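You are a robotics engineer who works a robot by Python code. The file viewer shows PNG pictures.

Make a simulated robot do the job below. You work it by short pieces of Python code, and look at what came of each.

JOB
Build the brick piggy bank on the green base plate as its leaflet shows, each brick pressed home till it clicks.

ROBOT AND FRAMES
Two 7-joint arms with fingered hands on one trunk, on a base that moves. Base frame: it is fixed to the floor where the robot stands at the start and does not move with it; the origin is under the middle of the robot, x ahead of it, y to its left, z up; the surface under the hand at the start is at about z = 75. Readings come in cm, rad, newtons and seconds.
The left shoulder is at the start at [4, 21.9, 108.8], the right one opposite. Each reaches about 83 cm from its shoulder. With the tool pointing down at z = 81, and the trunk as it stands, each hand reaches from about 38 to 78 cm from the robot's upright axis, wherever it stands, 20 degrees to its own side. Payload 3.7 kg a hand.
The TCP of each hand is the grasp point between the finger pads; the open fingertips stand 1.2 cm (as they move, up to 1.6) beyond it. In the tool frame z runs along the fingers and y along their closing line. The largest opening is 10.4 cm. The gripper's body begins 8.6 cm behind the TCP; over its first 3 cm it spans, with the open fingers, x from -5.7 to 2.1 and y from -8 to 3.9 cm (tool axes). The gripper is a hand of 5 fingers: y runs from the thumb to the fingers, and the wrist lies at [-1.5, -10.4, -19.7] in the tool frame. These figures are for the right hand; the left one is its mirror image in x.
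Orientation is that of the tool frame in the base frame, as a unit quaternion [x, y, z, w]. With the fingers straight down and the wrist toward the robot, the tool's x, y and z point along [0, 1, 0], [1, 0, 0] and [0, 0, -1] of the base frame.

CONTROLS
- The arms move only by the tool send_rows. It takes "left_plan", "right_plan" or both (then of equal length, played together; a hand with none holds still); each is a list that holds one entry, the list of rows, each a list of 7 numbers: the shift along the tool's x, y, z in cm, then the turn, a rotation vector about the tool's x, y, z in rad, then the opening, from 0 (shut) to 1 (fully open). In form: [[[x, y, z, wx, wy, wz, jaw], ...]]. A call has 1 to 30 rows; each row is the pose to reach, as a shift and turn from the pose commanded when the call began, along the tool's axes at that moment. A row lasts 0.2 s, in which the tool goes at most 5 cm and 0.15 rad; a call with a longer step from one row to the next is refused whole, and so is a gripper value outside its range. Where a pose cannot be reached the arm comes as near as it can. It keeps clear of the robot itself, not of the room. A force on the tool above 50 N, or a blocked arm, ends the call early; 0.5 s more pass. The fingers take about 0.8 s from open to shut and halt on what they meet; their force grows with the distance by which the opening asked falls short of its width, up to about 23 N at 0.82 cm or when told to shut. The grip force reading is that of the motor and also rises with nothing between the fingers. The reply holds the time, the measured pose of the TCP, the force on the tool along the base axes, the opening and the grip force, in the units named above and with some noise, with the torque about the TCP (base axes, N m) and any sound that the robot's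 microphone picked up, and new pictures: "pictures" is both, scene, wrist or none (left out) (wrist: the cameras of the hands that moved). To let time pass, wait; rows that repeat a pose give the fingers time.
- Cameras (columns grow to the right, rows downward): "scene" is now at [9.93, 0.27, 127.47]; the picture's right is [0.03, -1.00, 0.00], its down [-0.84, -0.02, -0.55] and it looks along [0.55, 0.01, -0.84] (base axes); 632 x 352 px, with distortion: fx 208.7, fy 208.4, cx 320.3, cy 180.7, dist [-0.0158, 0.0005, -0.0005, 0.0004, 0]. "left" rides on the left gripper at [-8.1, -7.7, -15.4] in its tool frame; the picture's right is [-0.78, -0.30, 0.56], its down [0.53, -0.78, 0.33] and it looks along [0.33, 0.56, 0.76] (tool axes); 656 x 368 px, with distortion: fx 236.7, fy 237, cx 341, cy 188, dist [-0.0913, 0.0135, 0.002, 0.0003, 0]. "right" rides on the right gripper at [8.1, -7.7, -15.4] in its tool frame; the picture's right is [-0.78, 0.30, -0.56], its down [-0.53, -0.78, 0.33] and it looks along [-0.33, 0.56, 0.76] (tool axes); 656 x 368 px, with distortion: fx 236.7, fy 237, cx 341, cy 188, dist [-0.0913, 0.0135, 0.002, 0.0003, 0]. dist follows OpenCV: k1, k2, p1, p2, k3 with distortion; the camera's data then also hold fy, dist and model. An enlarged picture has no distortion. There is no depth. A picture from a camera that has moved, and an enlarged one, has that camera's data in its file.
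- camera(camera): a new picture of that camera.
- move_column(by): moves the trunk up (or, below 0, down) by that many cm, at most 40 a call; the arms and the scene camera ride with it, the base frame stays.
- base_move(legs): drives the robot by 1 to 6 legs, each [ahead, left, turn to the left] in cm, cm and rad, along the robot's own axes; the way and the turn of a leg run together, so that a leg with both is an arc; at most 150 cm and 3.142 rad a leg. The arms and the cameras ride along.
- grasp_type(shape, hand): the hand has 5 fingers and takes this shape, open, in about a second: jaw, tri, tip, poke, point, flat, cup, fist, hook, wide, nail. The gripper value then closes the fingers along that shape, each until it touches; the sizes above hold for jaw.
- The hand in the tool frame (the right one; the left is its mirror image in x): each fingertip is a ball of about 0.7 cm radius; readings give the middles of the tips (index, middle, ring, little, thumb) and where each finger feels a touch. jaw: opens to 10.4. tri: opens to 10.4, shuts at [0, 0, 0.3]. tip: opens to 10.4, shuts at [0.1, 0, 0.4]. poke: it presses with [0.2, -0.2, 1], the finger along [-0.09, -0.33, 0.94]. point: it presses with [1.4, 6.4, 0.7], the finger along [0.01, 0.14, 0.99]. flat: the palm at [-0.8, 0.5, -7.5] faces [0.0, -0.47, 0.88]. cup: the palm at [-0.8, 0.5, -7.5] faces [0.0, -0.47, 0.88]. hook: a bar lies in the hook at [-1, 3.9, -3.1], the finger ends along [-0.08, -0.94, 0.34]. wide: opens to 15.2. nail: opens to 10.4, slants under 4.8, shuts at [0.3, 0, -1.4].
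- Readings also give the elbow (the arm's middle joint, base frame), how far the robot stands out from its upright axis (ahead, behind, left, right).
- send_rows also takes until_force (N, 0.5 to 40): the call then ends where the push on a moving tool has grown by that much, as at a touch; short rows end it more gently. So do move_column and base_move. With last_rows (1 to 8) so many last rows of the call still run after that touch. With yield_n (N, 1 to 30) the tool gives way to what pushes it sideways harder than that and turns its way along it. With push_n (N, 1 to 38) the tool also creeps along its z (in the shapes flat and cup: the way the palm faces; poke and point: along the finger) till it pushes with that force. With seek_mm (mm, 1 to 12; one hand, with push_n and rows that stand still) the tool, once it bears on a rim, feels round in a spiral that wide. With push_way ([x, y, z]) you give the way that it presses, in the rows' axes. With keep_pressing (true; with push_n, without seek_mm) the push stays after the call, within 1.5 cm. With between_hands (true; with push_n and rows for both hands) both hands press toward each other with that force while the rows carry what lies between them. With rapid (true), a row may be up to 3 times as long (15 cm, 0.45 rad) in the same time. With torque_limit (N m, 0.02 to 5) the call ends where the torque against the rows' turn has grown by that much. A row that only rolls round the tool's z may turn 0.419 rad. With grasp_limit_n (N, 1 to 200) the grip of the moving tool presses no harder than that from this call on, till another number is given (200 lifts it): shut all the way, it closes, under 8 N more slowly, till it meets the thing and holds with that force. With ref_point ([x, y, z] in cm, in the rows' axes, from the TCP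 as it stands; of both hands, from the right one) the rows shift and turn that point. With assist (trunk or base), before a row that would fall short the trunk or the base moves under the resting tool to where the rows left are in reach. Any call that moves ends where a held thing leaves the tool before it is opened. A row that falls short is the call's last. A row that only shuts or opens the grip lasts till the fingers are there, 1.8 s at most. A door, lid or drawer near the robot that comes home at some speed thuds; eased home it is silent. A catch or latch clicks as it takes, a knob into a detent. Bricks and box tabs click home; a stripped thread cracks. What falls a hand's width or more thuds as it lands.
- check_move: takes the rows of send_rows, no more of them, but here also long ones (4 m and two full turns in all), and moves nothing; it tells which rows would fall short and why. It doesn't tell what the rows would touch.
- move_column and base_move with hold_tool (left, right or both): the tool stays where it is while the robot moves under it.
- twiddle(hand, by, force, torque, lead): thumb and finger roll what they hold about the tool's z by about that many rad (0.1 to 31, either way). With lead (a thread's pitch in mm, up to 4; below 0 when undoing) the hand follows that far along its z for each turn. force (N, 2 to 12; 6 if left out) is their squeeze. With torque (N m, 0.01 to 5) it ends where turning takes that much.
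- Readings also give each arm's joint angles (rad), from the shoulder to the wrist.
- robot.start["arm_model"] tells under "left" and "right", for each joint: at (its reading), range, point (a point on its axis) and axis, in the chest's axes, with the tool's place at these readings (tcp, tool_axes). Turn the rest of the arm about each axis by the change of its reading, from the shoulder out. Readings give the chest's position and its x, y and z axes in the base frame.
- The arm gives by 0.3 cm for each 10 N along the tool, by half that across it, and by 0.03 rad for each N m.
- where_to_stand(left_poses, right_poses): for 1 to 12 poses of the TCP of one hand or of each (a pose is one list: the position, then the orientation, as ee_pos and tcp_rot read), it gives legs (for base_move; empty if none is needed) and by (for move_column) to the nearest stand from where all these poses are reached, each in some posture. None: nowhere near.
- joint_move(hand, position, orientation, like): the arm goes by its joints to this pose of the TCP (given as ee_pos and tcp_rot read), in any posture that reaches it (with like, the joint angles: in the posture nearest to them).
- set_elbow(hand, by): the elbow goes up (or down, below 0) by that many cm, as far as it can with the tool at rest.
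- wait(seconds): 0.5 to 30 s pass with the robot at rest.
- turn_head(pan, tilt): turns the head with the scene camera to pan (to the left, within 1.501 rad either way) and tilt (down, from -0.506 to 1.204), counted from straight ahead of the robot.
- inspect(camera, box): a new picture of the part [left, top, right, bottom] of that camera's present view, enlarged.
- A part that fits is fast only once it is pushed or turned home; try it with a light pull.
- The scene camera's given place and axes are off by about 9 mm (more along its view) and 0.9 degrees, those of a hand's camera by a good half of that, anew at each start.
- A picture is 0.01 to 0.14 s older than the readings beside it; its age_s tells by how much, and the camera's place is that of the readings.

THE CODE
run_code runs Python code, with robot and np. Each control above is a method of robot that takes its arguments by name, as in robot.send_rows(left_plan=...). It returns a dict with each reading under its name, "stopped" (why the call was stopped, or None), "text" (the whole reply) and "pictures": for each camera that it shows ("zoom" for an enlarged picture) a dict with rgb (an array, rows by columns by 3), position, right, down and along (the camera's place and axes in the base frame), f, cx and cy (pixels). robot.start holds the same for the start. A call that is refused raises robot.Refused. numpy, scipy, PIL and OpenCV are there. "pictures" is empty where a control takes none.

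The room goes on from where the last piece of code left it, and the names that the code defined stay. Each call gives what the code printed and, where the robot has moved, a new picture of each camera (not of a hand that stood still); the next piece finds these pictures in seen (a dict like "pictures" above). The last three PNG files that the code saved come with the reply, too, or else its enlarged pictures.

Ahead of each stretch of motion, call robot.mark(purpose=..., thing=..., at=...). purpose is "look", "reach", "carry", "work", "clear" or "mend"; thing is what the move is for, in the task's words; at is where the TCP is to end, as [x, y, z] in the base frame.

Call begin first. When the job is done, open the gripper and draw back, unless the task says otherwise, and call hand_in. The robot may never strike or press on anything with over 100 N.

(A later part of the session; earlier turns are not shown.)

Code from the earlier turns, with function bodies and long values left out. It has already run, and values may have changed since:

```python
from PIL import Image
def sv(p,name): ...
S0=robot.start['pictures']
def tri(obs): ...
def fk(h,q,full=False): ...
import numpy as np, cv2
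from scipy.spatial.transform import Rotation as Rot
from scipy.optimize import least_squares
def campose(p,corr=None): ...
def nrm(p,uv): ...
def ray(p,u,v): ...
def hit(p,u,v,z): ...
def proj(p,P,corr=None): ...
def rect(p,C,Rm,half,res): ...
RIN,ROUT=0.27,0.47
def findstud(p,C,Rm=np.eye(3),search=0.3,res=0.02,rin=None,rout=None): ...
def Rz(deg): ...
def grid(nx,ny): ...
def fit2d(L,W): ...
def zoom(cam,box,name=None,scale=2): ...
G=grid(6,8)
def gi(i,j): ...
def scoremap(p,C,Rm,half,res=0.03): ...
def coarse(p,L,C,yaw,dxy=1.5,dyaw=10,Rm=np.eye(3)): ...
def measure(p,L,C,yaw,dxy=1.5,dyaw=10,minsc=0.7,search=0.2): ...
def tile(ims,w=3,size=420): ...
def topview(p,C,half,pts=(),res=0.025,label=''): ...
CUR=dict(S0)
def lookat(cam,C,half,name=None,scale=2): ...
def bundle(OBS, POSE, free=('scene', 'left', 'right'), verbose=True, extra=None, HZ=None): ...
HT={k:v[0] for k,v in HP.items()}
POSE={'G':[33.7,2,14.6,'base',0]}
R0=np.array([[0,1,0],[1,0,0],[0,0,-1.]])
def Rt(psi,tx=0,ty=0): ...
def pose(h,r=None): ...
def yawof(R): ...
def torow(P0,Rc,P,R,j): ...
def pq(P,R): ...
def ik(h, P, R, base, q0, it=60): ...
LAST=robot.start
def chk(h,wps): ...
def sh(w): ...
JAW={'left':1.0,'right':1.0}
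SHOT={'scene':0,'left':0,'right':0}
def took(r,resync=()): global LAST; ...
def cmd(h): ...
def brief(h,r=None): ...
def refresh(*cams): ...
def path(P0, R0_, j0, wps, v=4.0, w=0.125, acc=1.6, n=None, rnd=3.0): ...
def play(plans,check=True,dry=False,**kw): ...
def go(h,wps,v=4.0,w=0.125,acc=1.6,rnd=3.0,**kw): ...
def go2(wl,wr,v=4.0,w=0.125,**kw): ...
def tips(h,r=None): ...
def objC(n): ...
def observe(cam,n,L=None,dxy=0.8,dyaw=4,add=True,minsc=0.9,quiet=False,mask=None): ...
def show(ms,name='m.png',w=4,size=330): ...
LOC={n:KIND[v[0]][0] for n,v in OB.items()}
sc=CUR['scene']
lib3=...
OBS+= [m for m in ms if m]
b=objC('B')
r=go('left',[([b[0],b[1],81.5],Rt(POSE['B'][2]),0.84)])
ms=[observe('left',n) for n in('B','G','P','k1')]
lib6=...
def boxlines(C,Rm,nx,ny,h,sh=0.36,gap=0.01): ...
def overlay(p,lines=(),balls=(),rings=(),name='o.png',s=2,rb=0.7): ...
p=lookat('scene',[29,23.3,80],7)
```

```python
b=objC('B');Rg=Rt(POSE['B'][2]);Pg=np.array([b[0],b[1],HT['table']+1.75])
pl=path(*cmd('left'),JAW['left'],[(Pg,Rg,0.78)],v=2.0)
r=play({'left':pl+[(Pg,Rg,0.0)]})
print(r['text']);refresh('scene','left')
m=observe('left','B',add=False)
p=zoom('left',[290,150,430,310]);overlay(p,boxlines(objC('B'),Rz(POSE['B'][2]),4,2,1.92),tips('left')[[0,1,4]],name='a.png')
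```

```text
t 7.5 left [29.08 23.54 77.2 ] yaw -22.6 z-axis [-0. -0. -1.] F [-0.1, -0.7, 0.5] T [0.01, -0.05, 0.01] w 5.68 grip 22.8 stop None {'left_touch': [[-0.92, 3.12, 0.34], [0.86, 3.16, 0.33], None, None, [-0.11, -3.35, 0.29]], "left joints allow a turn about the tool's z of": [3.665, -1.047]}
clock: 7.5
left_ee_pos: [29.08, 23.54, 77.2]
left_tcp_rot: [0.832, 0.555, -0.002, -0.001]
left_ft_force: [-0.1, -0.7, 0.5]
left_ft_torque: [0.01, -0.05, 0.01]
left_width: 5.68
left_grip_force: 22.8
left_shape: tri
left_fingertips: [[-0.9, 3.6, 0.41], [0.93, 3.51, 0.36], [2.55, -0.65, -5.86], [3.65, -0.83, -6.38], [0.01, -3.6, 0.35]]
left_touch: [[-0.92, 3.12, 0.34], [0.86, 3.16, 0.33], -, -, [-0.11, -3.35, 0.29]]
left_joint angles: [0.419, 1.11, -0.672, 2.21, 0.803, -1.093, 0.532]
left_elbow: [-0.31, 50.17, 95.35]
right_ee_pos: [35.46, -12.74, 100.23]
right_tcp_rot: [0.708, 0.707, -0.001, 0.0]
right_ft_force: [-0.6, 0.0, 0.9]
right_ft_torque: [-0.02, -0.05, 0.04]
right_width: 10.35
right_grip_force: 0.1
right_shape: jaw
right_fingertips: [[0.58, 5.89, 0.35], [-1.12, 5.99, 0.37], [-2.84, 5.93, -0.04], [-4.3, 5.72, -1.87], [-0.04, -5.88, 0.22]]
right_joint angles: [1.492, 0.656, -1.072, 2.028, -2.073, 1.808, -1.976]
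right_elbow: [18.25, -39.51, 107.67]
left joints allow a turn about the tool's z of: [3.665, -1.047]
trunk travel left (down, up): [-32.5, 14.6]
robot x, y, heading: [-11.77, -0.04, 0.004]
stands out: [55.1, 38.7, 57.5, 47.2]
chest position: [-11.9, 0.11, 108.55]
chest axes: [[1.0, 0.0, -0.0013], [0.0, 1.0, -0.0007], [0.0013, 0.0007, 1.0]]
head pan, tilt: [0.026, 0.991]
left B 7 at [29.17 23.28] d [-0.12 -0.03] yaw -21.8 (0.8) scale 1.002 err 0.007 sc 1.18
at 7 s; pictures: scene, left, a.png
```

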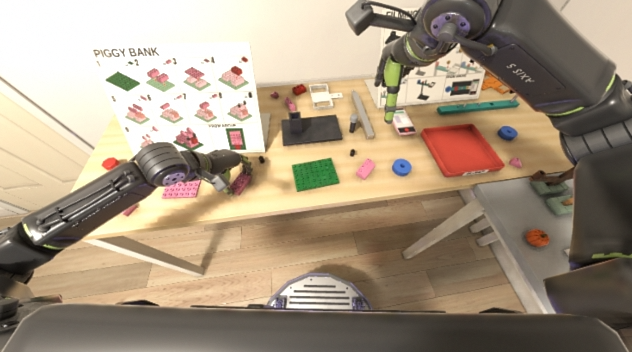

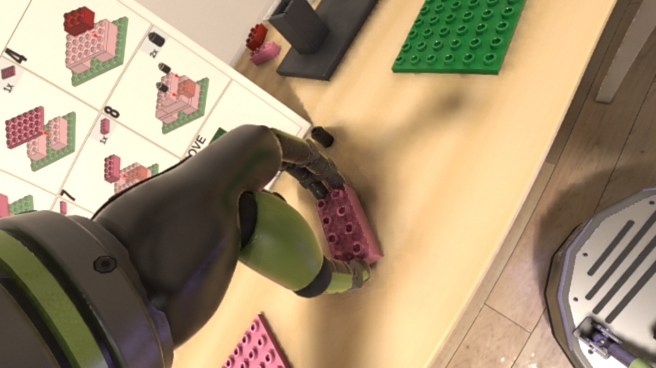

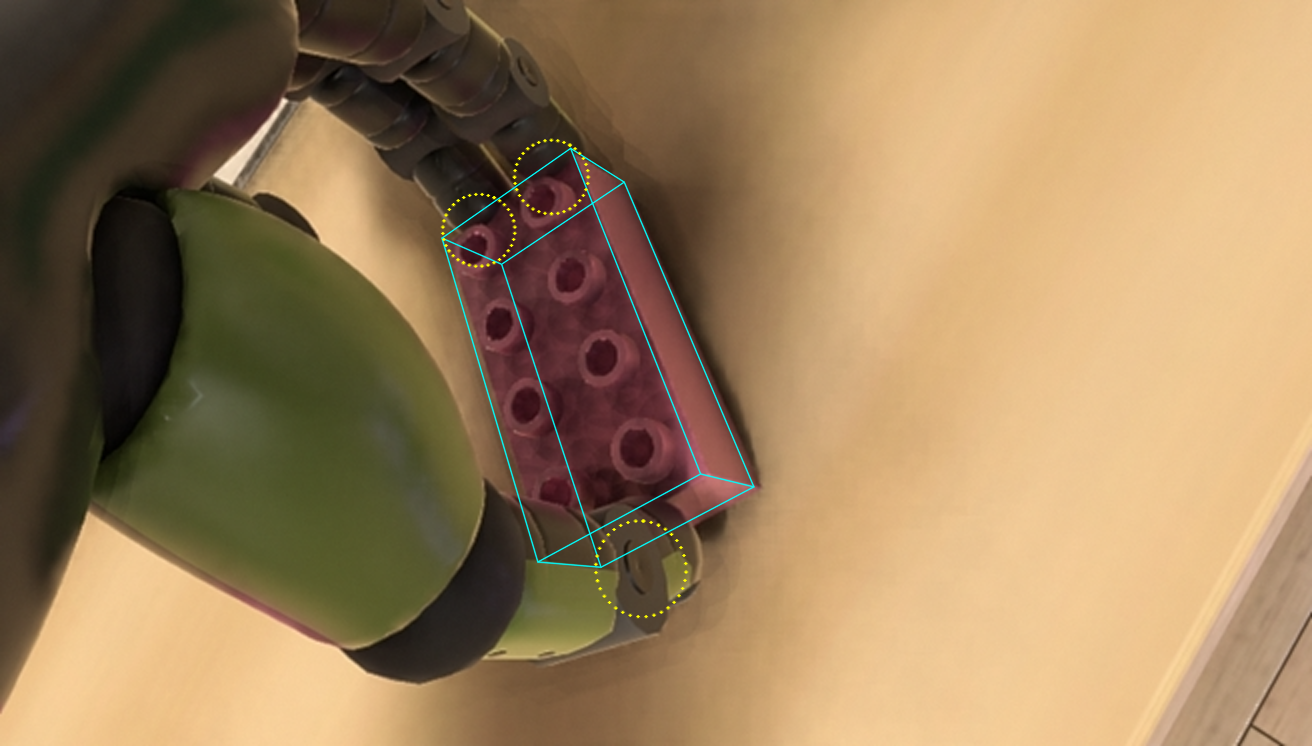

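```python
lib7=r'''
def cmd(h): return pose(h)
def pnp(p,L,uv,C,Rm,sz=0.15,st=0.02,sxy=1.0,syaw=0.2):
    R,t=campose(p);n=nrm(p,uv)
    def f(x):
        q=(L@(Rot.from_rotvec(x[3:]).as_matrix()@Rm).T+C+x[:3]-t)@R
        return np.r_[((q[:,:2]/q[:,2:]-n)*q[:,2:]).ravel()/0.008,x/np.array([sxy,sxy,sz,st,st,syaw])]
    s=least_squares(f,np.zeros(6),loss='soft_l1',f_scale=2);x=s.x
    e=np.linalg.norm(f(x)[:-6].reshape(-1,2),axis=1)*0.008
    return C+x[:3],Rot.from_rotvec(x[3:]).as_matrix()@Rm,e,np.sqrt(np.diag(np.linalg.inv(s.jac.T@s.jac)))
def locate(cam,L,C,Rm,dxy=0.5,dyaw=4,minsc=0.95,sz=0.15,st=0.02,label='',p=None,quiet=False):
    C=np.array(C,float);W=L@Rm.T+C;Cc=W.mean(0);half=np.abs(W-Cc).max()+1.2+dxy/2
    p=p or lookat(cam,Cc,half)
    if p is None: print(label,'not in view');return None
    if dxy>0:
        s,C,th=coarse(p,L,C,0,dxy,dyaw if len(L)>1 else 0,Rm);Rm=Rm@Rz(th)
    out=[(l,findstud(p,C+Rm@l,Rm,search=0.18)) for l in L];out=[(l,r) for l,r in out if r and r[2]>minsc]
    if not out: print(label,'not found');return None
    Ls=np.array([l for l,r in out]);uv=np.array([r[1] for l,r in out]);W=np.array([r[0] for l,r in out])
    C2,R2,e,sd=pnp(p,Ls,uv,C,Rm,sz,st)
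    k=e<0.04
    if not k.all() and k.sum()>=3:
        Ls,uv,W=Ls[k],uv[k],W[k];C2,R2,e,sd=pnp(p,Ls,uv,C,Rm,sz,st)
    m=dict(p=p,L=Ls,uv=uv,C=C2,R=R2,e=e,shot=cam+str(SHOT[cam]),view=topview(p,Cc,half+.6,W,label=label+' '+cam))
    if not quiet: print(label,cam,len(Ls),'C',C2,'yaw %.2f'%np.degrees(np.arctan2(R2[1,0],R2[0,0])),'up',R2[:2,2].round(4).tolist(),'err %.3f'%e.mean(),'sd',sd[:3].round(2),np.degrees(sd[3:]).round(2))
    return m
HELD={}
def hold(h,C,Rm):
    P,R=pose(h);HELD[h]=(R.T@(np.array(C)-P),R.T@Rm)
def heldpose(h):
    P,R=pose(h);c,r=HELD[h];return P+R@c,R@r
def tcpfor(h,C,Rm):
    c,r=HELD[h];R=Rm@r.T;return np.array(C)-R@c,R
def Gpose(): return objC('G'),Rz(POSE['G'][2])
def slot(u,v,z,Gp=None):
    C,R=Gp or Gpose();return C+R@np.array([u,v,z]),R
'''
open('vis.py','a').write(lib7);exec(lib7)
mB=locate('left',LOC['B'],objC('B'),Rz(POSE['B'][2]),label='B')
hold('left',mB['C'],mB['R']);print(HELD['left'])
Ct,Rtg=slot(0,3.2,1.92);Ph,Rh=tcpfor('left',Ct+[0,0,1.3],Rtg);print(Ph)
robot.mark(purpose='carry',thing='first pink 2x4 brick',at=[float(v) for v in Ph-[0,0,1.3]])
P,R=pose('left')
r=go('left',[(P+[0,0,4.5],R,0),(Ph+[0,0,2.5],Rh,0),(Ph,Rh,0)],rnd=4)
refresh('scene','left')
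mB=locate('left',LOC['B'],*heldpose('left'),label='B');mG=locate('left',G,*Gpose(),label='G',st=0.005)
mBs=locate('scene',LOC['B'],*heldpose('left'),label='B');mGs=locate('scene',G,*Gpose(),label='G',st=0.005)
show([mB,mG,mBs,mGs])
for a,g in((mB,mG),(mBs,mGs)):
    if a and g: print('rel',g['R'].T@(a['C']-g['C']),np.degrees(Rot.from_matrix(g['R'].T@a['R']).as_rotvec()))
```

```text
B left 7 C [29.14 23.27 77.74] yaw -21.68 up [-0.0038, -0.0113] err 0.004 sd [0.03 0.01 0.05] [0.38 0.35 0.15]
(array([-0.22,  0.16, -0.54]), array([[ 0.02,  1.  , -0.01],
       [ 1.  , -0.02, -0.  ],
       [-0.  , -0.01, -1.  ]]))
[32.36  5.12 79.1 ]
t 9.8 left [32.53  4.89 79.21] yaw 13.5 z-axis [ 0.   -0.01 -1.  ] F [1.0, 1.0, 0.0] T [0.03, -0.01, -0.03] w 5.29 grip 23.1 stop None {'left_touch': [[-0.89, 3.02, 0.42], [0.7, 3.01, 0.44], None, None, [0.08, -3.3, 0.48]], "left joints allow a turn about the tool's z of": [4.363, -0.175]}
B left 7 C [32.35  4.7  79.6 ] yaw 13.90 up [-0.011, -0.0058] err 0.003 sd [0.02 0.03 0.05] [0.38 0.36 0.16]
G left 31 C [33.53  1.82 76.42] yaw 14.47 up [0.0027, -0.0006] err 0.005 sd [0.   0.   0.01] [0.1  0.09 0.03]
B not found
G scene 30 C [33.39  1.86 76.41] yaw 14.49 up [0.0003, -0.0002] err 0.004 sd [0.02 0.   0.03] [0.08 0.07 0.03]
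rel [-0.43  3.09  3.17] [ 0.1  -0.84 -0.57]
at 10 s; pictures: scene, left, m.png
```

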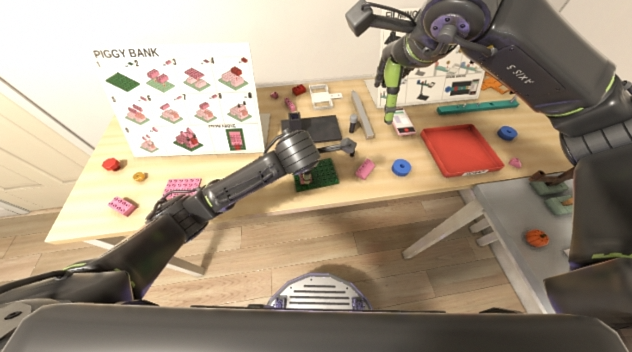

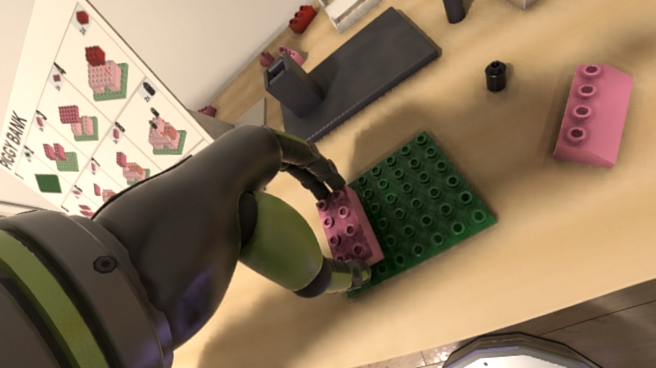

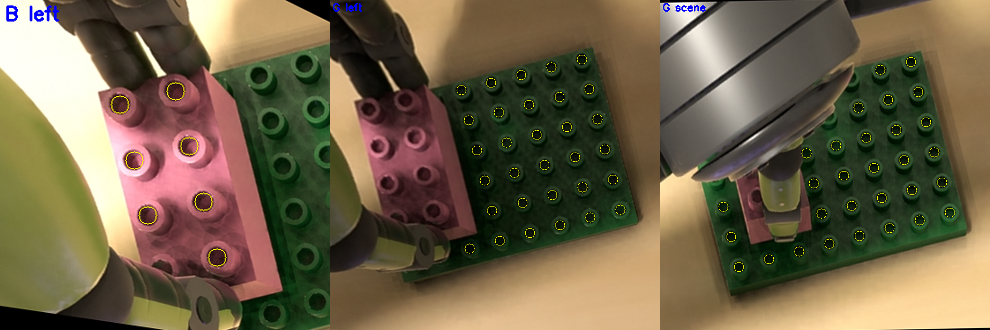

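```python
print(LAST['left_fingertips'])
hold('left',mB['C'],mB['R']);print(HELD['left'][0])
Ct,Rtg=slot(0,3.2,1.92,(mG['C'],Rz(14.47)));Ph,Rh=tcpfor('left',Ct+[0,0,0.52],Rtg)
r=go('left',[(Ph,Rh,0)],v=0.5)
print(LAST['left_fingertips'])
refresh('left')
mB=locate('left',LOC['B'],*heldpose('left'),label='B');mG=locate('left',G,*Gpose(),label='G',st=0.005)
def rel(a,g): 
    d=g['R'].T@(a['C']-g['C']);print('rel',d,np.degrees(Rot.from_matrix(g['R'].T@a['R']).as_rotvec()));return d
rel(mB,mG);hold('left',mB['C'],mB['R']);print(HELD['left'][0])
p=zoom('left',[290,150,430,310]);overlay(p,boxlines(mB['C'],mB['R'],4,2,1.92),tips('left')[[0,1,4]],name='a.png')
```

```text
[[-0.91, 3.44, 0.41], [0.73, 3.4, 0.34], [2.51, -0.46, -6.6], [3.7, -0.64, -6.99], [-0.02, -3.84, 0.33]]
[-0.14 -0.22 -0.39]
t 11.5 left [32.71  5.09 78.34] yaw 13.8 z-axis [-0.01 -0.02 -1.  ] F [-0.1, -0.7, -0.5] T [-0.01, 0.01, 0.0] w 5.24 grip 23.0 stop None {'left_touch': [[-0.99, 3.05, 0.37], [0.9, 3.01, 0.33], None, None, [0.03, -3.3, 0.46]], "left joints allow a turn about the tool's z of": [4.363, -0.175]}
[[-0.91, 3.44, 0.41], [0.73, 3.4, 0.34], [2.51, -0.46, -6.6], [3.7, -0.64, -6.99], [-0.02, -3.84, 0.33]]
B left 7 C [32.48  5.   78.7 ] yaw 14.72 up [-0.0031, 0.0003] err 0.003 sd [0.02 0.03 0.05] [0.38 0.36 0.15]
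G left 31 C [33.41  1.91 76.33] yaw 14.44 up [0.0012, -0.0001] err 0.006 sd [0.   0.   0.01] [0.1  0.09 0.03]
rel [-0.13  3.23  2.37] [-0.09 -0.23  0.28]
[-0.04 -0.25 -0.36]
at 11 s; pictures: scene, left, a.png
```

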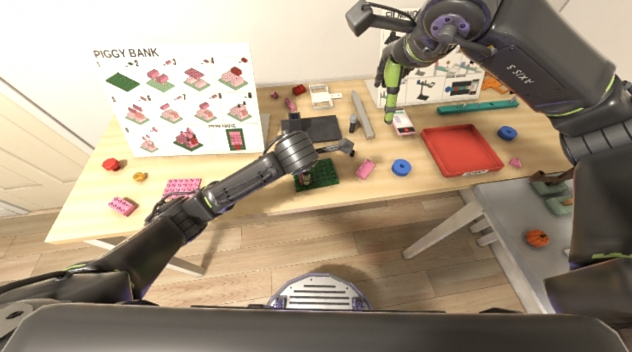

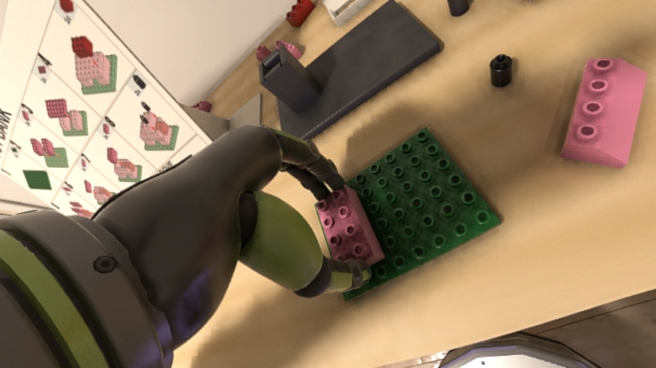

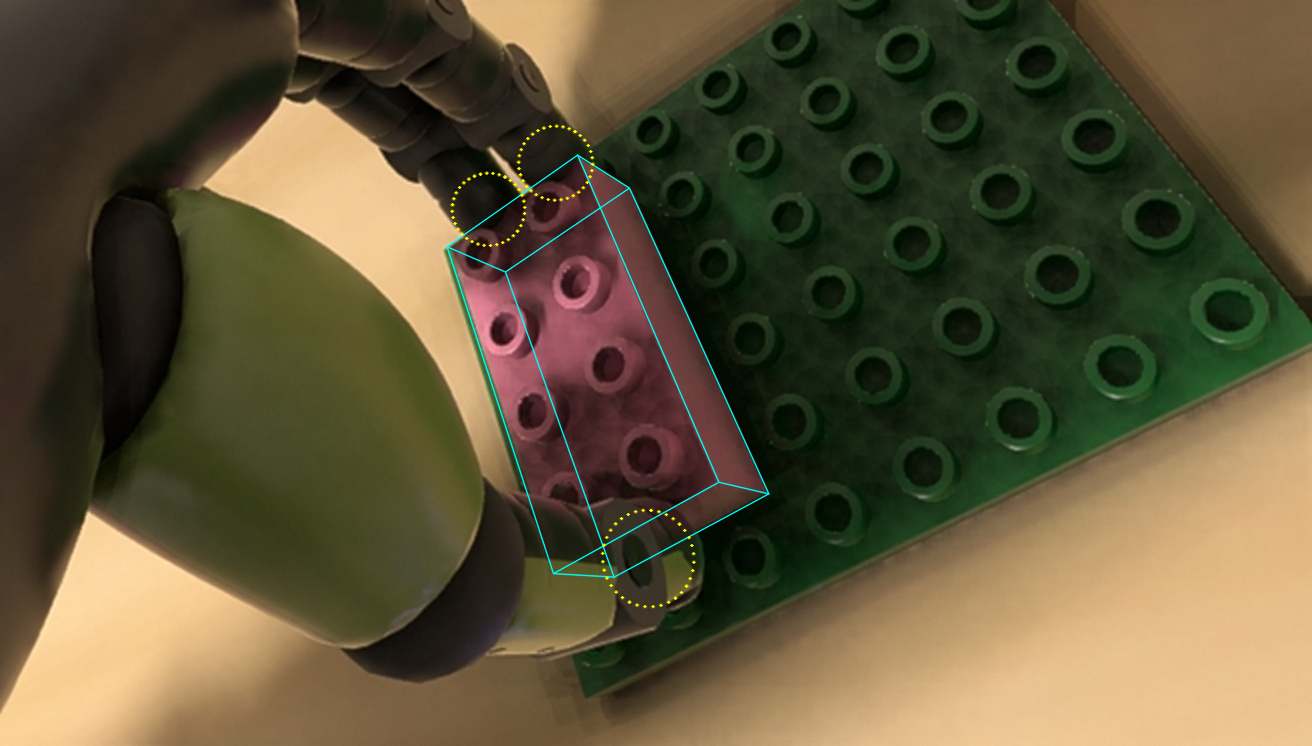

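```python
Ct,Rtg=slot(0,3.2,1.92,(mG['C'],Rz(14.45)));Pe,Re=tcpfor('left',Ct,Rtg)
robot.mark(purpose='work',thing='press the first pink 2x4 brick home',at=[float(v) for v in Pe])
pl=[(Pe+[0,0,z],Re,0) for z in(0.45,0.35,0.2,0.05,-0.1,-0.25,-0.4,-0.55,-0.7,-0.85)]
r=play({'left':pl},until_force=20)
print(r['text'][:600])
refresh('left')
mB=locate('left',LOC['B'],Ct,Rtg,label='B');mG=locate('left',G,*Gpose(),label='G',st=0.005);rel(mB,mG)
p=zoom('left',[290,150,430,310]);overlay(p,boxlines(mB['C'],mB['R'],4,2,1.92),tips('left')[[0,1,4]],name='a.png')
```

```text
t 13.8 left [33.04  4.98 77.93] yaw 13.8 z-axis [-0.   -0.02 -1.  ] F [-2.8, -0.1, 17.9] T [0.01, 0.09, -0.01] w 5.32 grip 23.0 stop None {'left_touch': [[-0.76, 3.07, 0.4], [0.82, 3.03, 0.44], None, None, [0.06, -3.37, 0.3]], "left joints allow a turn about the tool's z of": [4.363, -0.175]}
clock: 13.8
left_ee_pos: [33.04, 4.98, 77.93]
left_tcp_rot: [0.617, 0.787, -0.01, 0.006]
left_ft_force: [-2.8, -0.1, 17.9]
left_ft_torque: [0.01, 0.09, -0.01]
left_width: 5.32
left_grip_force: 23.0
left_shape: tri
left_fingertips: [[-0.76, 3.41, 0.34], [0.73, 3.4, 0.34], [2.51, -0.46, -6.6], [3.7, -0.64, -6.99], [-0.02, -3.84, 0.33]]
left_touch: [[-0.76, 3.07, 0.4], [0.82, 3.03, 0.44], -, -, [0.06, -3.37, 0.3]]
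left_joint angles: [0.716, 0.304, -1.005, 1.983, 0.178, -1.873, 1.258]
left_elbow: [13.01, 29.83, 86.33]
right_ee_pos: [35.45, -12.82, 100.28]
right_tcp_rot: [0.708, 0.707, 0.0, 0.0]
ri
B left 7 C [32.81  4.92 78.58] yaw 14.46 up [0.0131, -0.0422] err 0.006 sd [0.02 0.03 0.05] [0.42 0.39 0.16]
G left 31 C [33.6   1.94 76.4 ] yaw 14.36 up [0.0005, -0.0006] err 0.006 sd [0.   0.   0.01] [0.1  0.09 0.03]
rel [-0.03  3.09  2.18] [2.49 0.11 0.1 ]
at 14 s; pictures: scene, left, a.png
```

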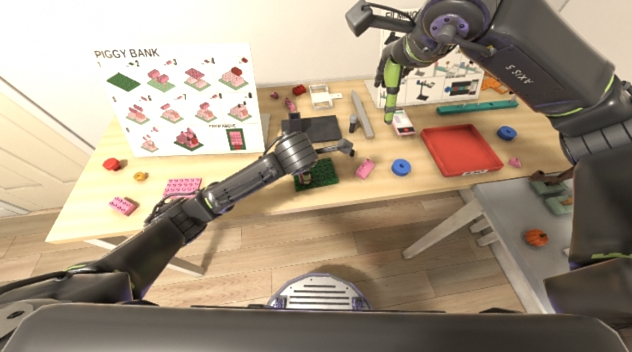

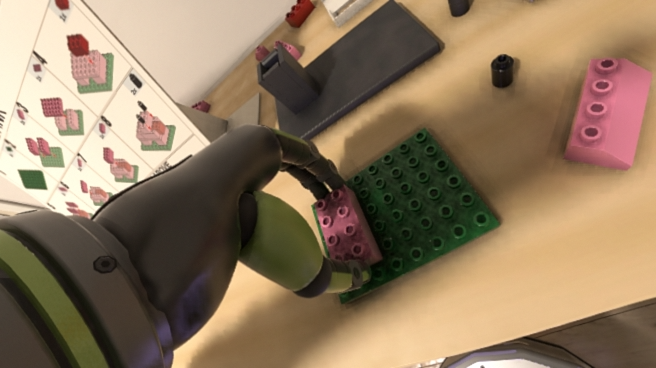

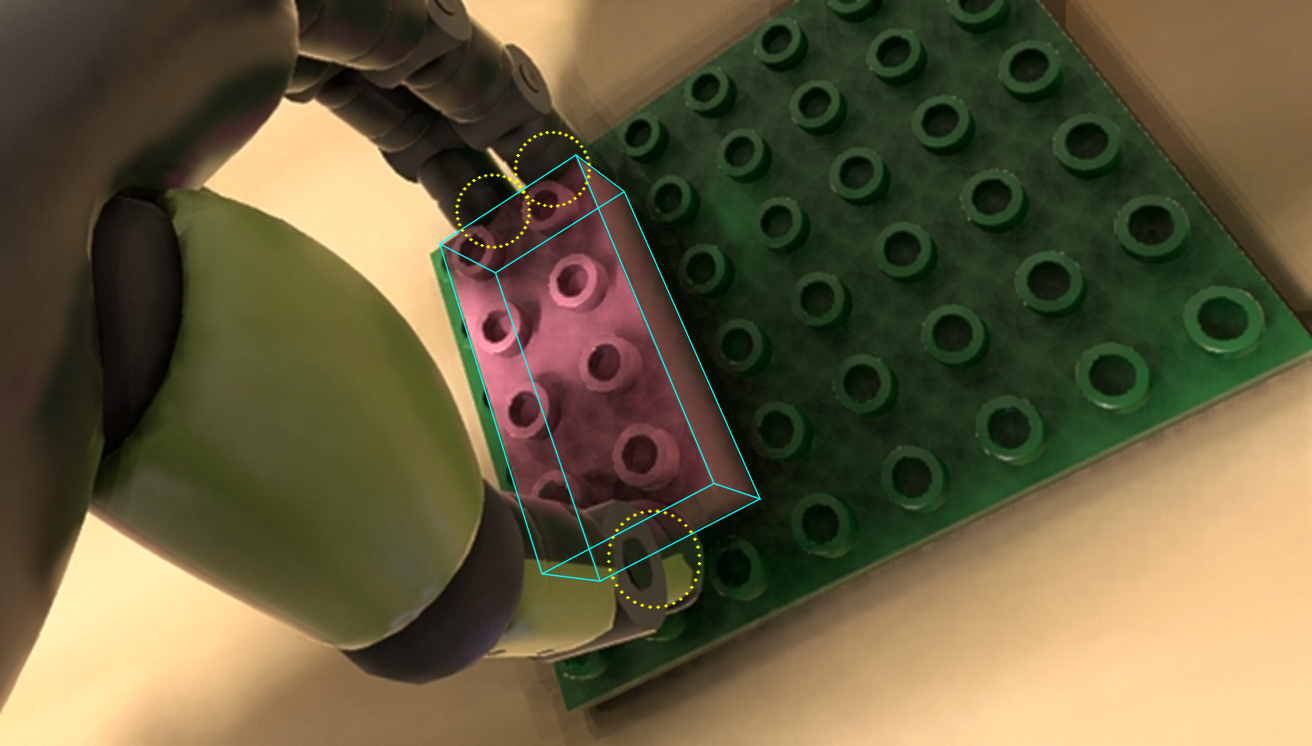

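```python
P,R=pose('left')
pl=[(P+[0,0,-z],R,0) for z in(0.1,0.2,0.3,0.4,0.5,0.6,0.7)]
r=play({'left':pl},until_force=16)
print(r['text'][:300])
refresh('left')
mB=locate('left',LOC['B'],Ct,Rtg,label='B');mG=locate('left',G,*Gpose(),label='G',st=0.005);rel(mB,mG)
p=zoom('left',[290,150,430,310]);overlay(p,boxlines(mB['C'],mB['R'],4,2,1.92),tips('left')[[0,1,4]],name='a.png')
```

```text
t 15.6 left [32.96  5.04 77.68] yaw 13.8 z-axis [ 0.   -0.03 -1.  ] F [-1.5, 2.2, 24.2] T [0.01, 0.09, 0.01] w 5.31 grip 23.4 stop None {'left_touch': [[-0.83, 3.07, 0.43], [0.86, 2.96, 0.23], None, None, [0.05, -3.4, 0.37]], "left joints allow a turn about the tool's z of": [4.363, -0.175], 'heard': 'click'}
clock: 15.6
left_ee_pos: [32.96, 5.04, 77.68]
left_tcp_rot: [0.617, 0.787, -0.01, 0.009]
left_ft_force: [-1.5, 2.2, 24.2]
left_ft_torque: [0.01, 0.09, 0.01]
left_width: 5.31
left_grip_force: 23.4
left_shape: tri
left_fingertips: [[-0.76, 3.41, 0.34], [0.76, 3.41, 0.39], [2.51, -0.46, -6.6], [3.7, -0
B left 7 C [32.81  4.93 78.42] yaw 14.39 up [0.004, -0.0049] err 0.005 sd [0.02 0.03 0.05] [0.38 0.36 0.16]
G left 31 C [33.61  1.85 76.5 ] yaw 14.34 up [0.0014, -0.0002] err 0.006 sd [0.   0.   0.01] [0.1  0.09 0.03]
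rel [-0.02  3.18  1.92] [0.29 0.08 0.06]
at 16 s; pictures: scene, left, a.png
```

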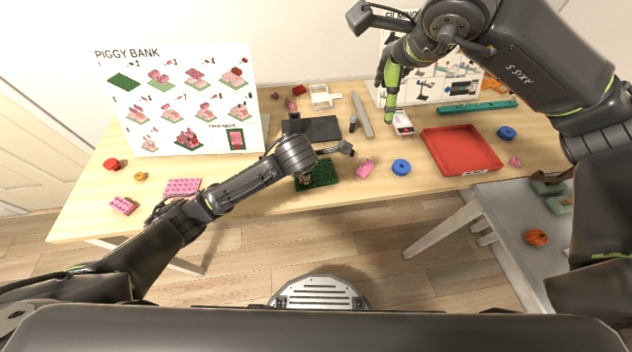

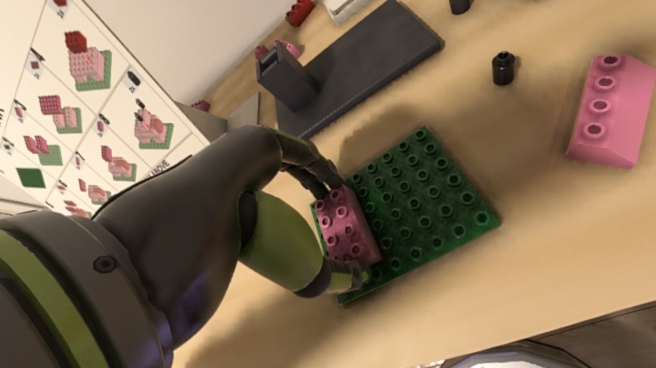

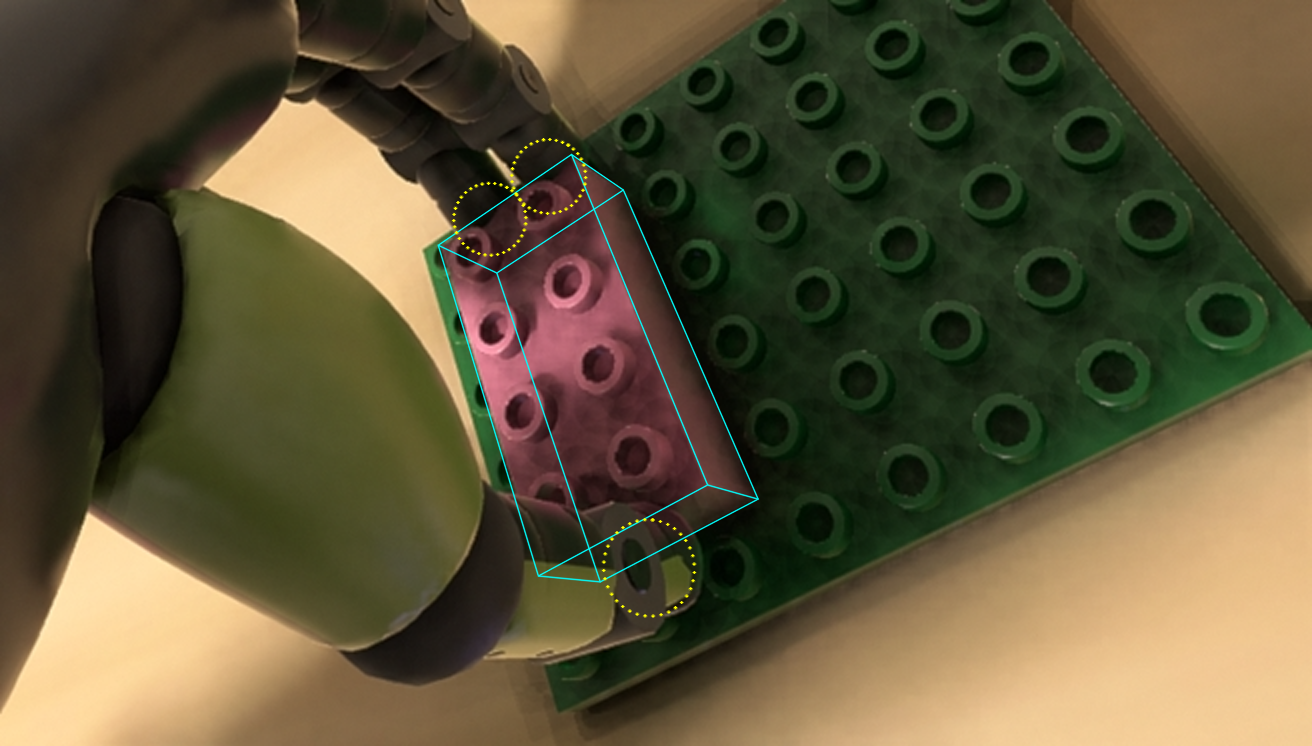

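```python
POSE['G'][:3]=[33.52,1.86,14.37]   # plate may have crept about 1 mm; it is measured anew at each placing
for o in OBS:
    if o['obj']=='G':o['obj']='G_0'
POSE['G_0']=[33.36,1.85,14.5,'base',0]
def release(h,unload,jaw,wps,v=4.0,rnd=4,lift=4.5,jaw0=None,dry=False,**kw):
    P,R=pose(h);u=np.array([0,0,unload]);j0=JAW[h] if jaw0 is None else jaw0
    pl=[(P+u*0.55,R,j0),(P+u,R,j0),(P+u,R,jaw)]
    pl+=path(P+u,R,jaw,[(P+u+[0,0,lift],R,jaw)]+[(np.array(a)+u,b,c) for a,b,c in wps],v,rnd=rnd)
    return play({h:pl},dry=dry,**kw)
a=objC('A');RA=Rt(POSE['A'][2])
wps=[([31,28,86],Rt(15),0.82),([24,48,85],Rt(50),0.84),([a[0],a[1],81.5],RA,0.84)]
release('left',1.2,0.78,wps,dry=True)
q=np.array(LAST['left_joint angles'])
for P,R,j in path(*pose('left'),0,[(pose('left')[0]+[0,0,4.5],pose('left')[1],0)]+wps):
    q,e,pts=ik('left',P,R,(-11.9,0.1,0.2,108.6),q);print(P,round(yawof(R)),q,round(e,3),pts[3])
```

```text
ok 20 rows
[32.96  5.04 78.49] 14 [ 0.72  0.3  -1.    1.99  0.18 -1.88  1.25] 0.0 [13.05 29.67 86.3 ]
[32.95  5.21 80.79] 14 [ 0.76  0.28 -0.97  2.01  0.21 -1.94  1.24] 0.0 [13.93 29.37 87.07]
[32.74  7.6  82.58] 14 [ 0.77  0.34 -0.92  2.08  0.26 -1.98  1.21] 0.0 [13.91 31.08 87.71]
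[32.41 11.5  83.26] 14 [ 0.75  0.44 -0.85  2.15  0.32 -1.97  1.18] 0.0 [12.66 34.34 88.1 ]
[32.07 15.43 83.91] 14 [ 0.71  0.56 -0.77  2.21  0.38 -1.94  1.14] 0.0 [11.04 37.6  88.75]
[31.74 19.37 84.56] 15 [ 0.68  0.67 -0.69  2.25  0.46 -1.9   1.1 ] 0.0 [ 9.06 40.77 89.7 ]
[31.4  23.3  85.22] 15 [ 0.63  0.79 -0.59  2.28  0.54 -1.84  1.06] 0.0 [ 6.73 43.78 91.  ]
[30.99 27.22 85.81] 15 [ 0.57  0.91 -0.49  2.28  0.63 -1.76  1.03] 0.0 [ 4.08 46.52 92.64]
[29.94 31.03 85.85] 20 [ 0.47  1.02 -0.39  2.3   0.67 -1.72  1.07] 0.0 [ 1.23 48.66 94.21]
[28.62 34.8  85.66] 27 [ 0.34  1.13 -0.29  2.3   0.69 -1.68  1.15] 0.0 [-1.71 50.48 96.21]
[27.3  38.57 85.47] 34 [ 0.17  1.26 -0.15  2.29  0.73 -1.61  1.25] 0.0 [-4.6  52.07 99.14]
[25.98 42.35 85.28] 40 [-0.16  1.39  0.12  2.27  0.77 -1.51  1.36] 0.0 [ -7.19  53.21 102.94]
[24.66 46.1  85.07] 47 [-0.4   1.3   0.4   2.23  0.74 -1.56  1.31] 0.0 [ -9.5   52.77 100.99]
[23.38 49.36 84.21] 54 [-0.45  1.22  0.49  2.19  0.69 -1.6   1.29] 0.0 [-11.07  52.03  98.8 ]
[22.19 52.01 82.75] 60 [-0.48  1.16  0.52  2.14  0.63 -1.62  1.32] 0.0 [-12.13  51.46  97.53]
[21.44 53.69 81.81] 65 [-0.5   1.14  0.53  2.1   0.6  -1.62  1.34] 0.0 [-12.67  51.14  96.92]
[21.18 54.25 81.5 ] 66 [-0.5   1.13  0.53  2.09  0.59 -1.62  1.35] 0.0 [-12.82  51.05  96.74]
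at 16 s; pictures: scene
```

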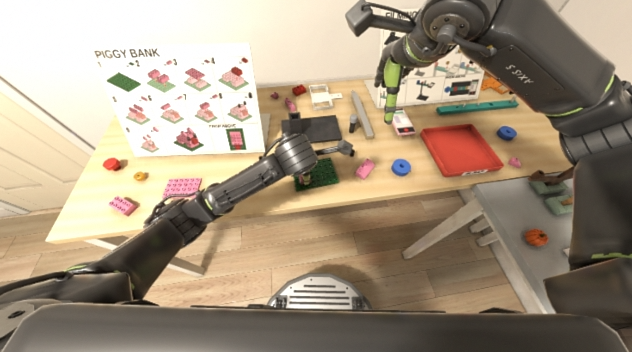

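```python
def letgo(h,thing,unload,jaw,lift=4.0,jaw0=None):
    P,R=pose(h);robot.mark(purpose='clear',thing=thing,at=[float(v) for v in P+[0,0,lift]])
    return release(h,unload,jaw,[],v=2.5,lift=lift,jaw0=jaw0)
r=letgo('left','first pink 2x4 brick',1.2,0.78)
refresh('left','scene')
mB=locate('left',LOC['B'],Ct,Rtg,label='B');mG=locate('left',G,*Gpose(),label='G',st=0.005);rel(mB,mG)
robot.mark(purpose='reach',thing='second pink 2x4 brick',at=[float(a[0]),float(a[1]),77.2])
r=go('left',wps,rnd=6)
refresh('left','scene');print(r['left_elbow'],r['left_joint angles'])
ms=[observe('left','A'),observe('left','P'),observe('scene','G',mask=None)];show(ms)
bundle(OBS,POSE)
```

```text
t 17.9 left [32.98  5.11 81.6 ] yaw 13.8 z-axis [-0.01 -0.02 -1.  ] F [-1.0, -0.4, 0.4] T [-0.04, 0.02, -0.02] w 8.42 grip 0.0 stop None {"left joints allow a turn about the tool's z of": [4.363, 0.0]}
B left 8 C [32.88  5.   78.28] yaw 14.35 up [0.0017, -0.0016] err 0.002 sd [0.01 0.02 0.05] [0.4  0.35 0.14]
G left 32 C [33.68  1.91 76.37] yaw 14.32 up [0.0039, 0.0018] err 0.005 sd [0.   0.   0.01] [0.11 0.09 0.03]
rel [-0.02  3.19  1.91] [ 0.16 -0.17  0.03]
t 22.5 left [21.22 54.18 81.55] yaw 66.2 z-axis [ 0.    0.01 -1.  ] F [0.2, -0.3, 0.5] T [0.01, -0.01, 0.02] w 8.68 grip 0.1 stop None {"left joints allow a turn about the tool's z of": [4.014, -0.873]}
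[-12.78, 50.65, 95.76] [-0.482, 1.094, 0.539, 2.103, 0.564, -1.646, 1.316]
left A 8 at [21.44 54.35] d [0.26 0.11] yaw 66.1 (-0.1) scale 1.000 err 0.004 sc 1.18
left P 20 at [27.89 40.38] d [0.22 0.1 ] yaw 3.7 (-0.1) scale 1.000 err 0.003 sc 1.44
scene G 38 at [33.48  1.97] d [-0.04  0.11] yaw 14.4 (0.0) scale 1.001 err 0.004 sc 1.32
scene [ 0.29 -0.16 -0.33] [-0.63  0.49  0.32] sd [0.07 0.14 0.18] [0.03 0.06 0.1 ]
left [-0.17  0.61  0.36] [-0.23  0.43  0.22] sd [0.13 0.09 0.17] [0.09 0.08 0.1 ]
right [ 0.05  0.05 -0.21] [ 0.53 -0.02  0.34] sd [0.14 0.13 0.17] [0.11 0.1  0.12]
{'table': (np.float64(75.41), np.float64(0.22)), 'brick': (np.float64(2.28), np.float64(0.08)), 'plate': (np.float64(1.0), np.float64(0.08)), 'base': (np.float64(1.0), np.float64(0.08))}
A 21.24 54.41 66.2 (0.08); B 29.33 23.48 -22.7 (0.07); G 33.49 2.12 14.4 (0.09); G_0 33.38 2.01 14.4 (0.08); P 27.71 40.44 3.7 (0.07); R 74.18 9.64 36.9 (0.14); S 35.60 -12.80 -36.8 (0.10); b1 64.95 12.52 -58.9 (0.12); e1 70.53 18.74 0.0 (0.13); e2 38.97 -60.70 -0.0 (0.19); k1 38.05 18.77 0.0 (0.08); k2 41.36 -9.75 0.0 (0.10)
rms 0.22 worst [(0.5, 'e1', 'left0'), (0.6, 'k2', 'right0'), (0.7, 'k2', 'scene0')]
shot max 0.042 0.0027
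at 22 s; pictures: scene, left, m.png
```

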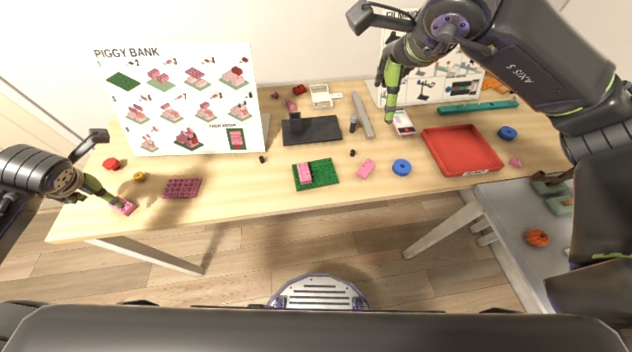

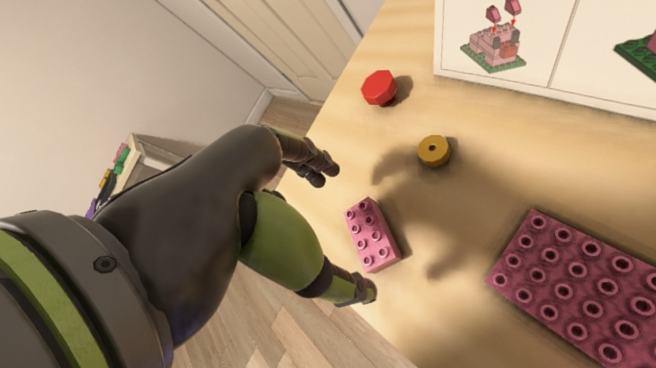

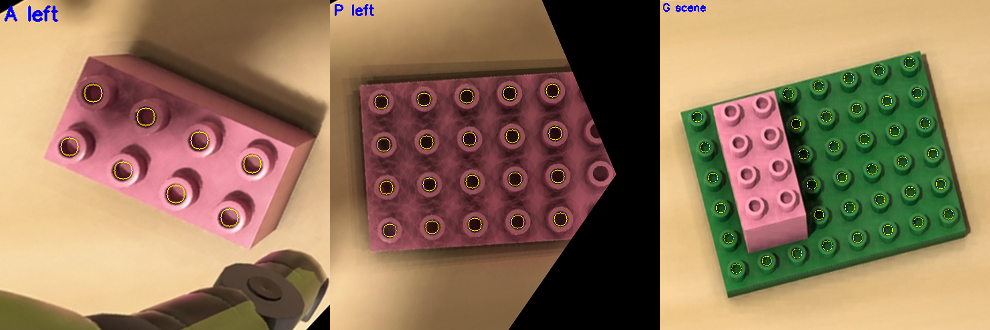

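```python
def grab(h,Pg,Rg,jaw,v=2.0,**kw):
    pl=path(*cmd(h),JAW[h],[(Pg,Rg,jaw)],v=v);return play({h:pl+[(Pg,Rg,0.0)]},**kw)
a=objC('A');RA=Rt(POSE['A'][2]);Pg=np.array([a[0],a[1],HT['table']+1.75])+RA[:,1]*0.2
r=grab('left',Pg,RA,0.8)
refresh('left');mA=locate('left',LOC['A'],a,Rz(POSE['A'][2]),label='A')
hold('left',mA['C'],mA['R']);print(HELD['left'][0])
assert r['left_width']>4.5
HELD['left']=(np.array([HELD['left'][0][0],-0.23,-0.42]),R0.T@np.eye(3))
Ct,Rtg=slot(0,-3.2,1.92);Ph,Rh=tcpfor('left',Ct+[0,0,0.9],Rtg);print(Ph)
robot.mark(purpose='carry',thing='second pink 2x4 brick',at=[float(v) for v in Ph-[0,0,0.9]])
P,R=pose('left')
r=go('left',[(P+[0,0,5.5],R,0),([25,46,84],Rt(48),0),([32,25,85],Rt(16),0),(Ph+[0,0,4.5],Rh,0),(Ph,Rh,0)],rnd=4.5)
refresh('left');print(r['left_elbow'])
mA=locate('left',LOC['A'],*heldpose('left'),label='A');mG=locate('left',G,*Gpose(),label='G',st=0.005);rel(mA,mG);show([mA,mG])
hold('left',mA['C'],mA['R']);print(HELD['left'][0])
```

```text
t 25.0 left [21.23 54.52 77.16] yaw 66.1 z-axis [-0. -0. -1.] F [-0.8, -1.1, 0.0] T [0.02, 0.03, -0.01] w 5.82 grip 23.4 stop None {'left_touch': [[-0.94, 3.22, 0.33], [0.82, 3.25, 0.43], None, None, [-0.05, -3.1, 0.28]], "left joints allow a turn about the tool's z of": [3.665, -1.745]}
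A left 8 C [21.46 54.59 77.67] yaw 66.26 up [0.0077, -0.0015] err 0.003 sd [0.01 0.03 0.04] [0.3  0.34 0.15]
[-0.18  0.15 -0.51]
[34.46 -0.74 78.81]
t 28.5 left [33.27 13.67 84.39] yaw 15.8 z-axis [ 0.  0. -1.] F [-0.8, 1.6, 0.6] T [-0.01, 0.02, 0.0] w 1.72 grip 0.0 stop stopped in row 15 (left hand): the held thing left the tool; the commanded pose is now the measured one {"left joints allow a turn about the tool's z of": [4.363, -1.396], 'stopped in row 15 (left hand)': 'the held thing left the tool; the commanded pose is now the measured one'}
[13.26, 35.22, 89.03]
A not found
G left 40 C [33.54  2.09 76.51] yaw 13.91 up [0.0005, -0.0065] err 0.006 sd [0.   0.   0.01] [0.08 0.08 0.02]
Traceback (most recent call last):
  File "code24", line 14, in <module>
    mA=locate('left',LOC['A'],*heldpose('left'),label='A');mG=locate('left',G,*Gpose(),label='G',st=0.005);rel(mA,mG);show([mA,mG])
                                                                                                           ~~~^^^^^^^
  File "code19", line 9, in rel
    d=g['R'].T@(a['C']-g['C']);print('rel',d,np.degrees(Rot.from_matrix(g['R'].T@a['R']).as_rotvec()));return d
                ~^^^^^
TypeError: 'NoneType' object is not subscriptable
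at 29 s; pictures: scene, left, 167_zoom.png, 171_zoom.png, 172_zoom.png
```

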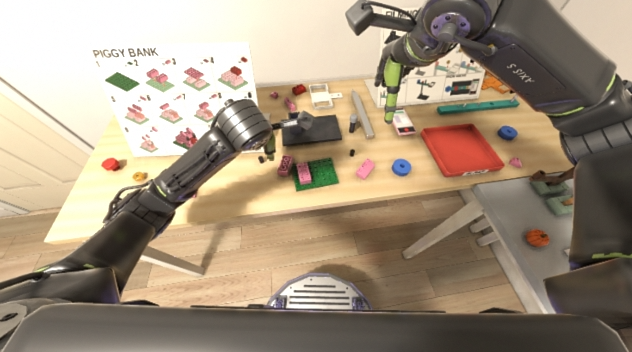

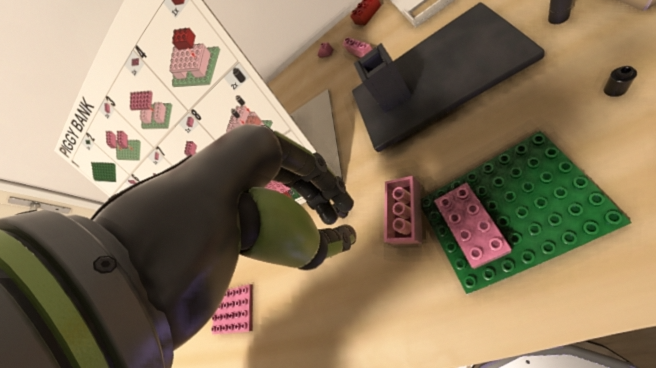

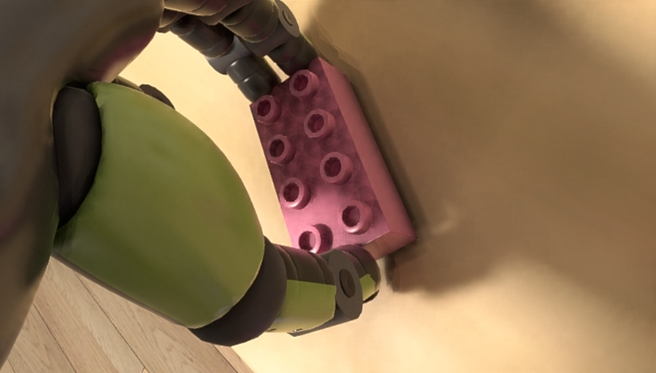

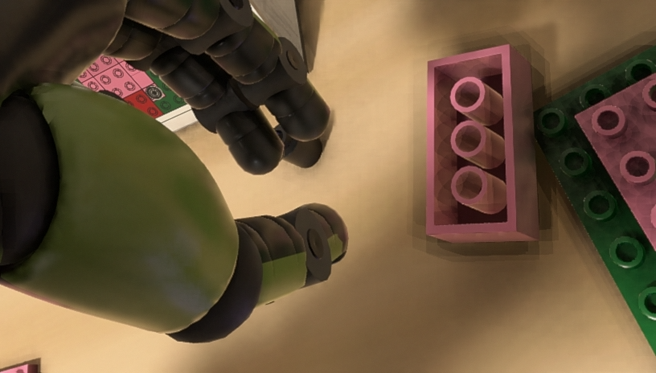

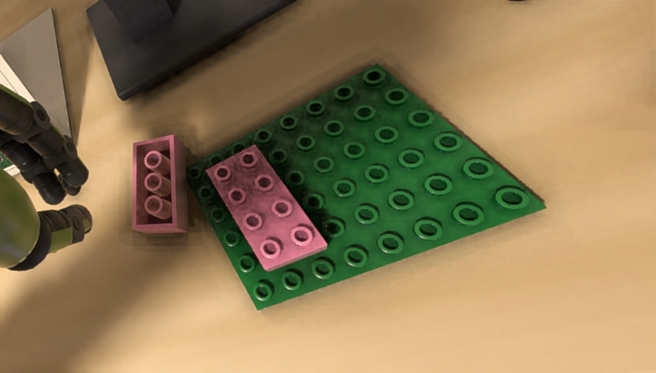

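```python
refresh('scene','left','right')
ps=lookat('scene',[35,11,77],5,'a.png');pl_=lookat('left',[35,11,77],4.5,'b.png');pr=lookat('right',[35,11,77],6,'c.png')
print(LAST['left_fingertips'],LAST['left_joint angles'])
```

```text
[[-0.9, 1.81, 0.44], [0.91, 1.66, 0.42], [2.54, -0.69, -5.5], [3.62, -0.73, -6.21], [-0.04, -1.31, 0.28]] [0.775, 0.483, -0.82, 2.155, 0.349, -1.997, 1.164]
at 29 s; pictures: a.png, b.png, c.png
```

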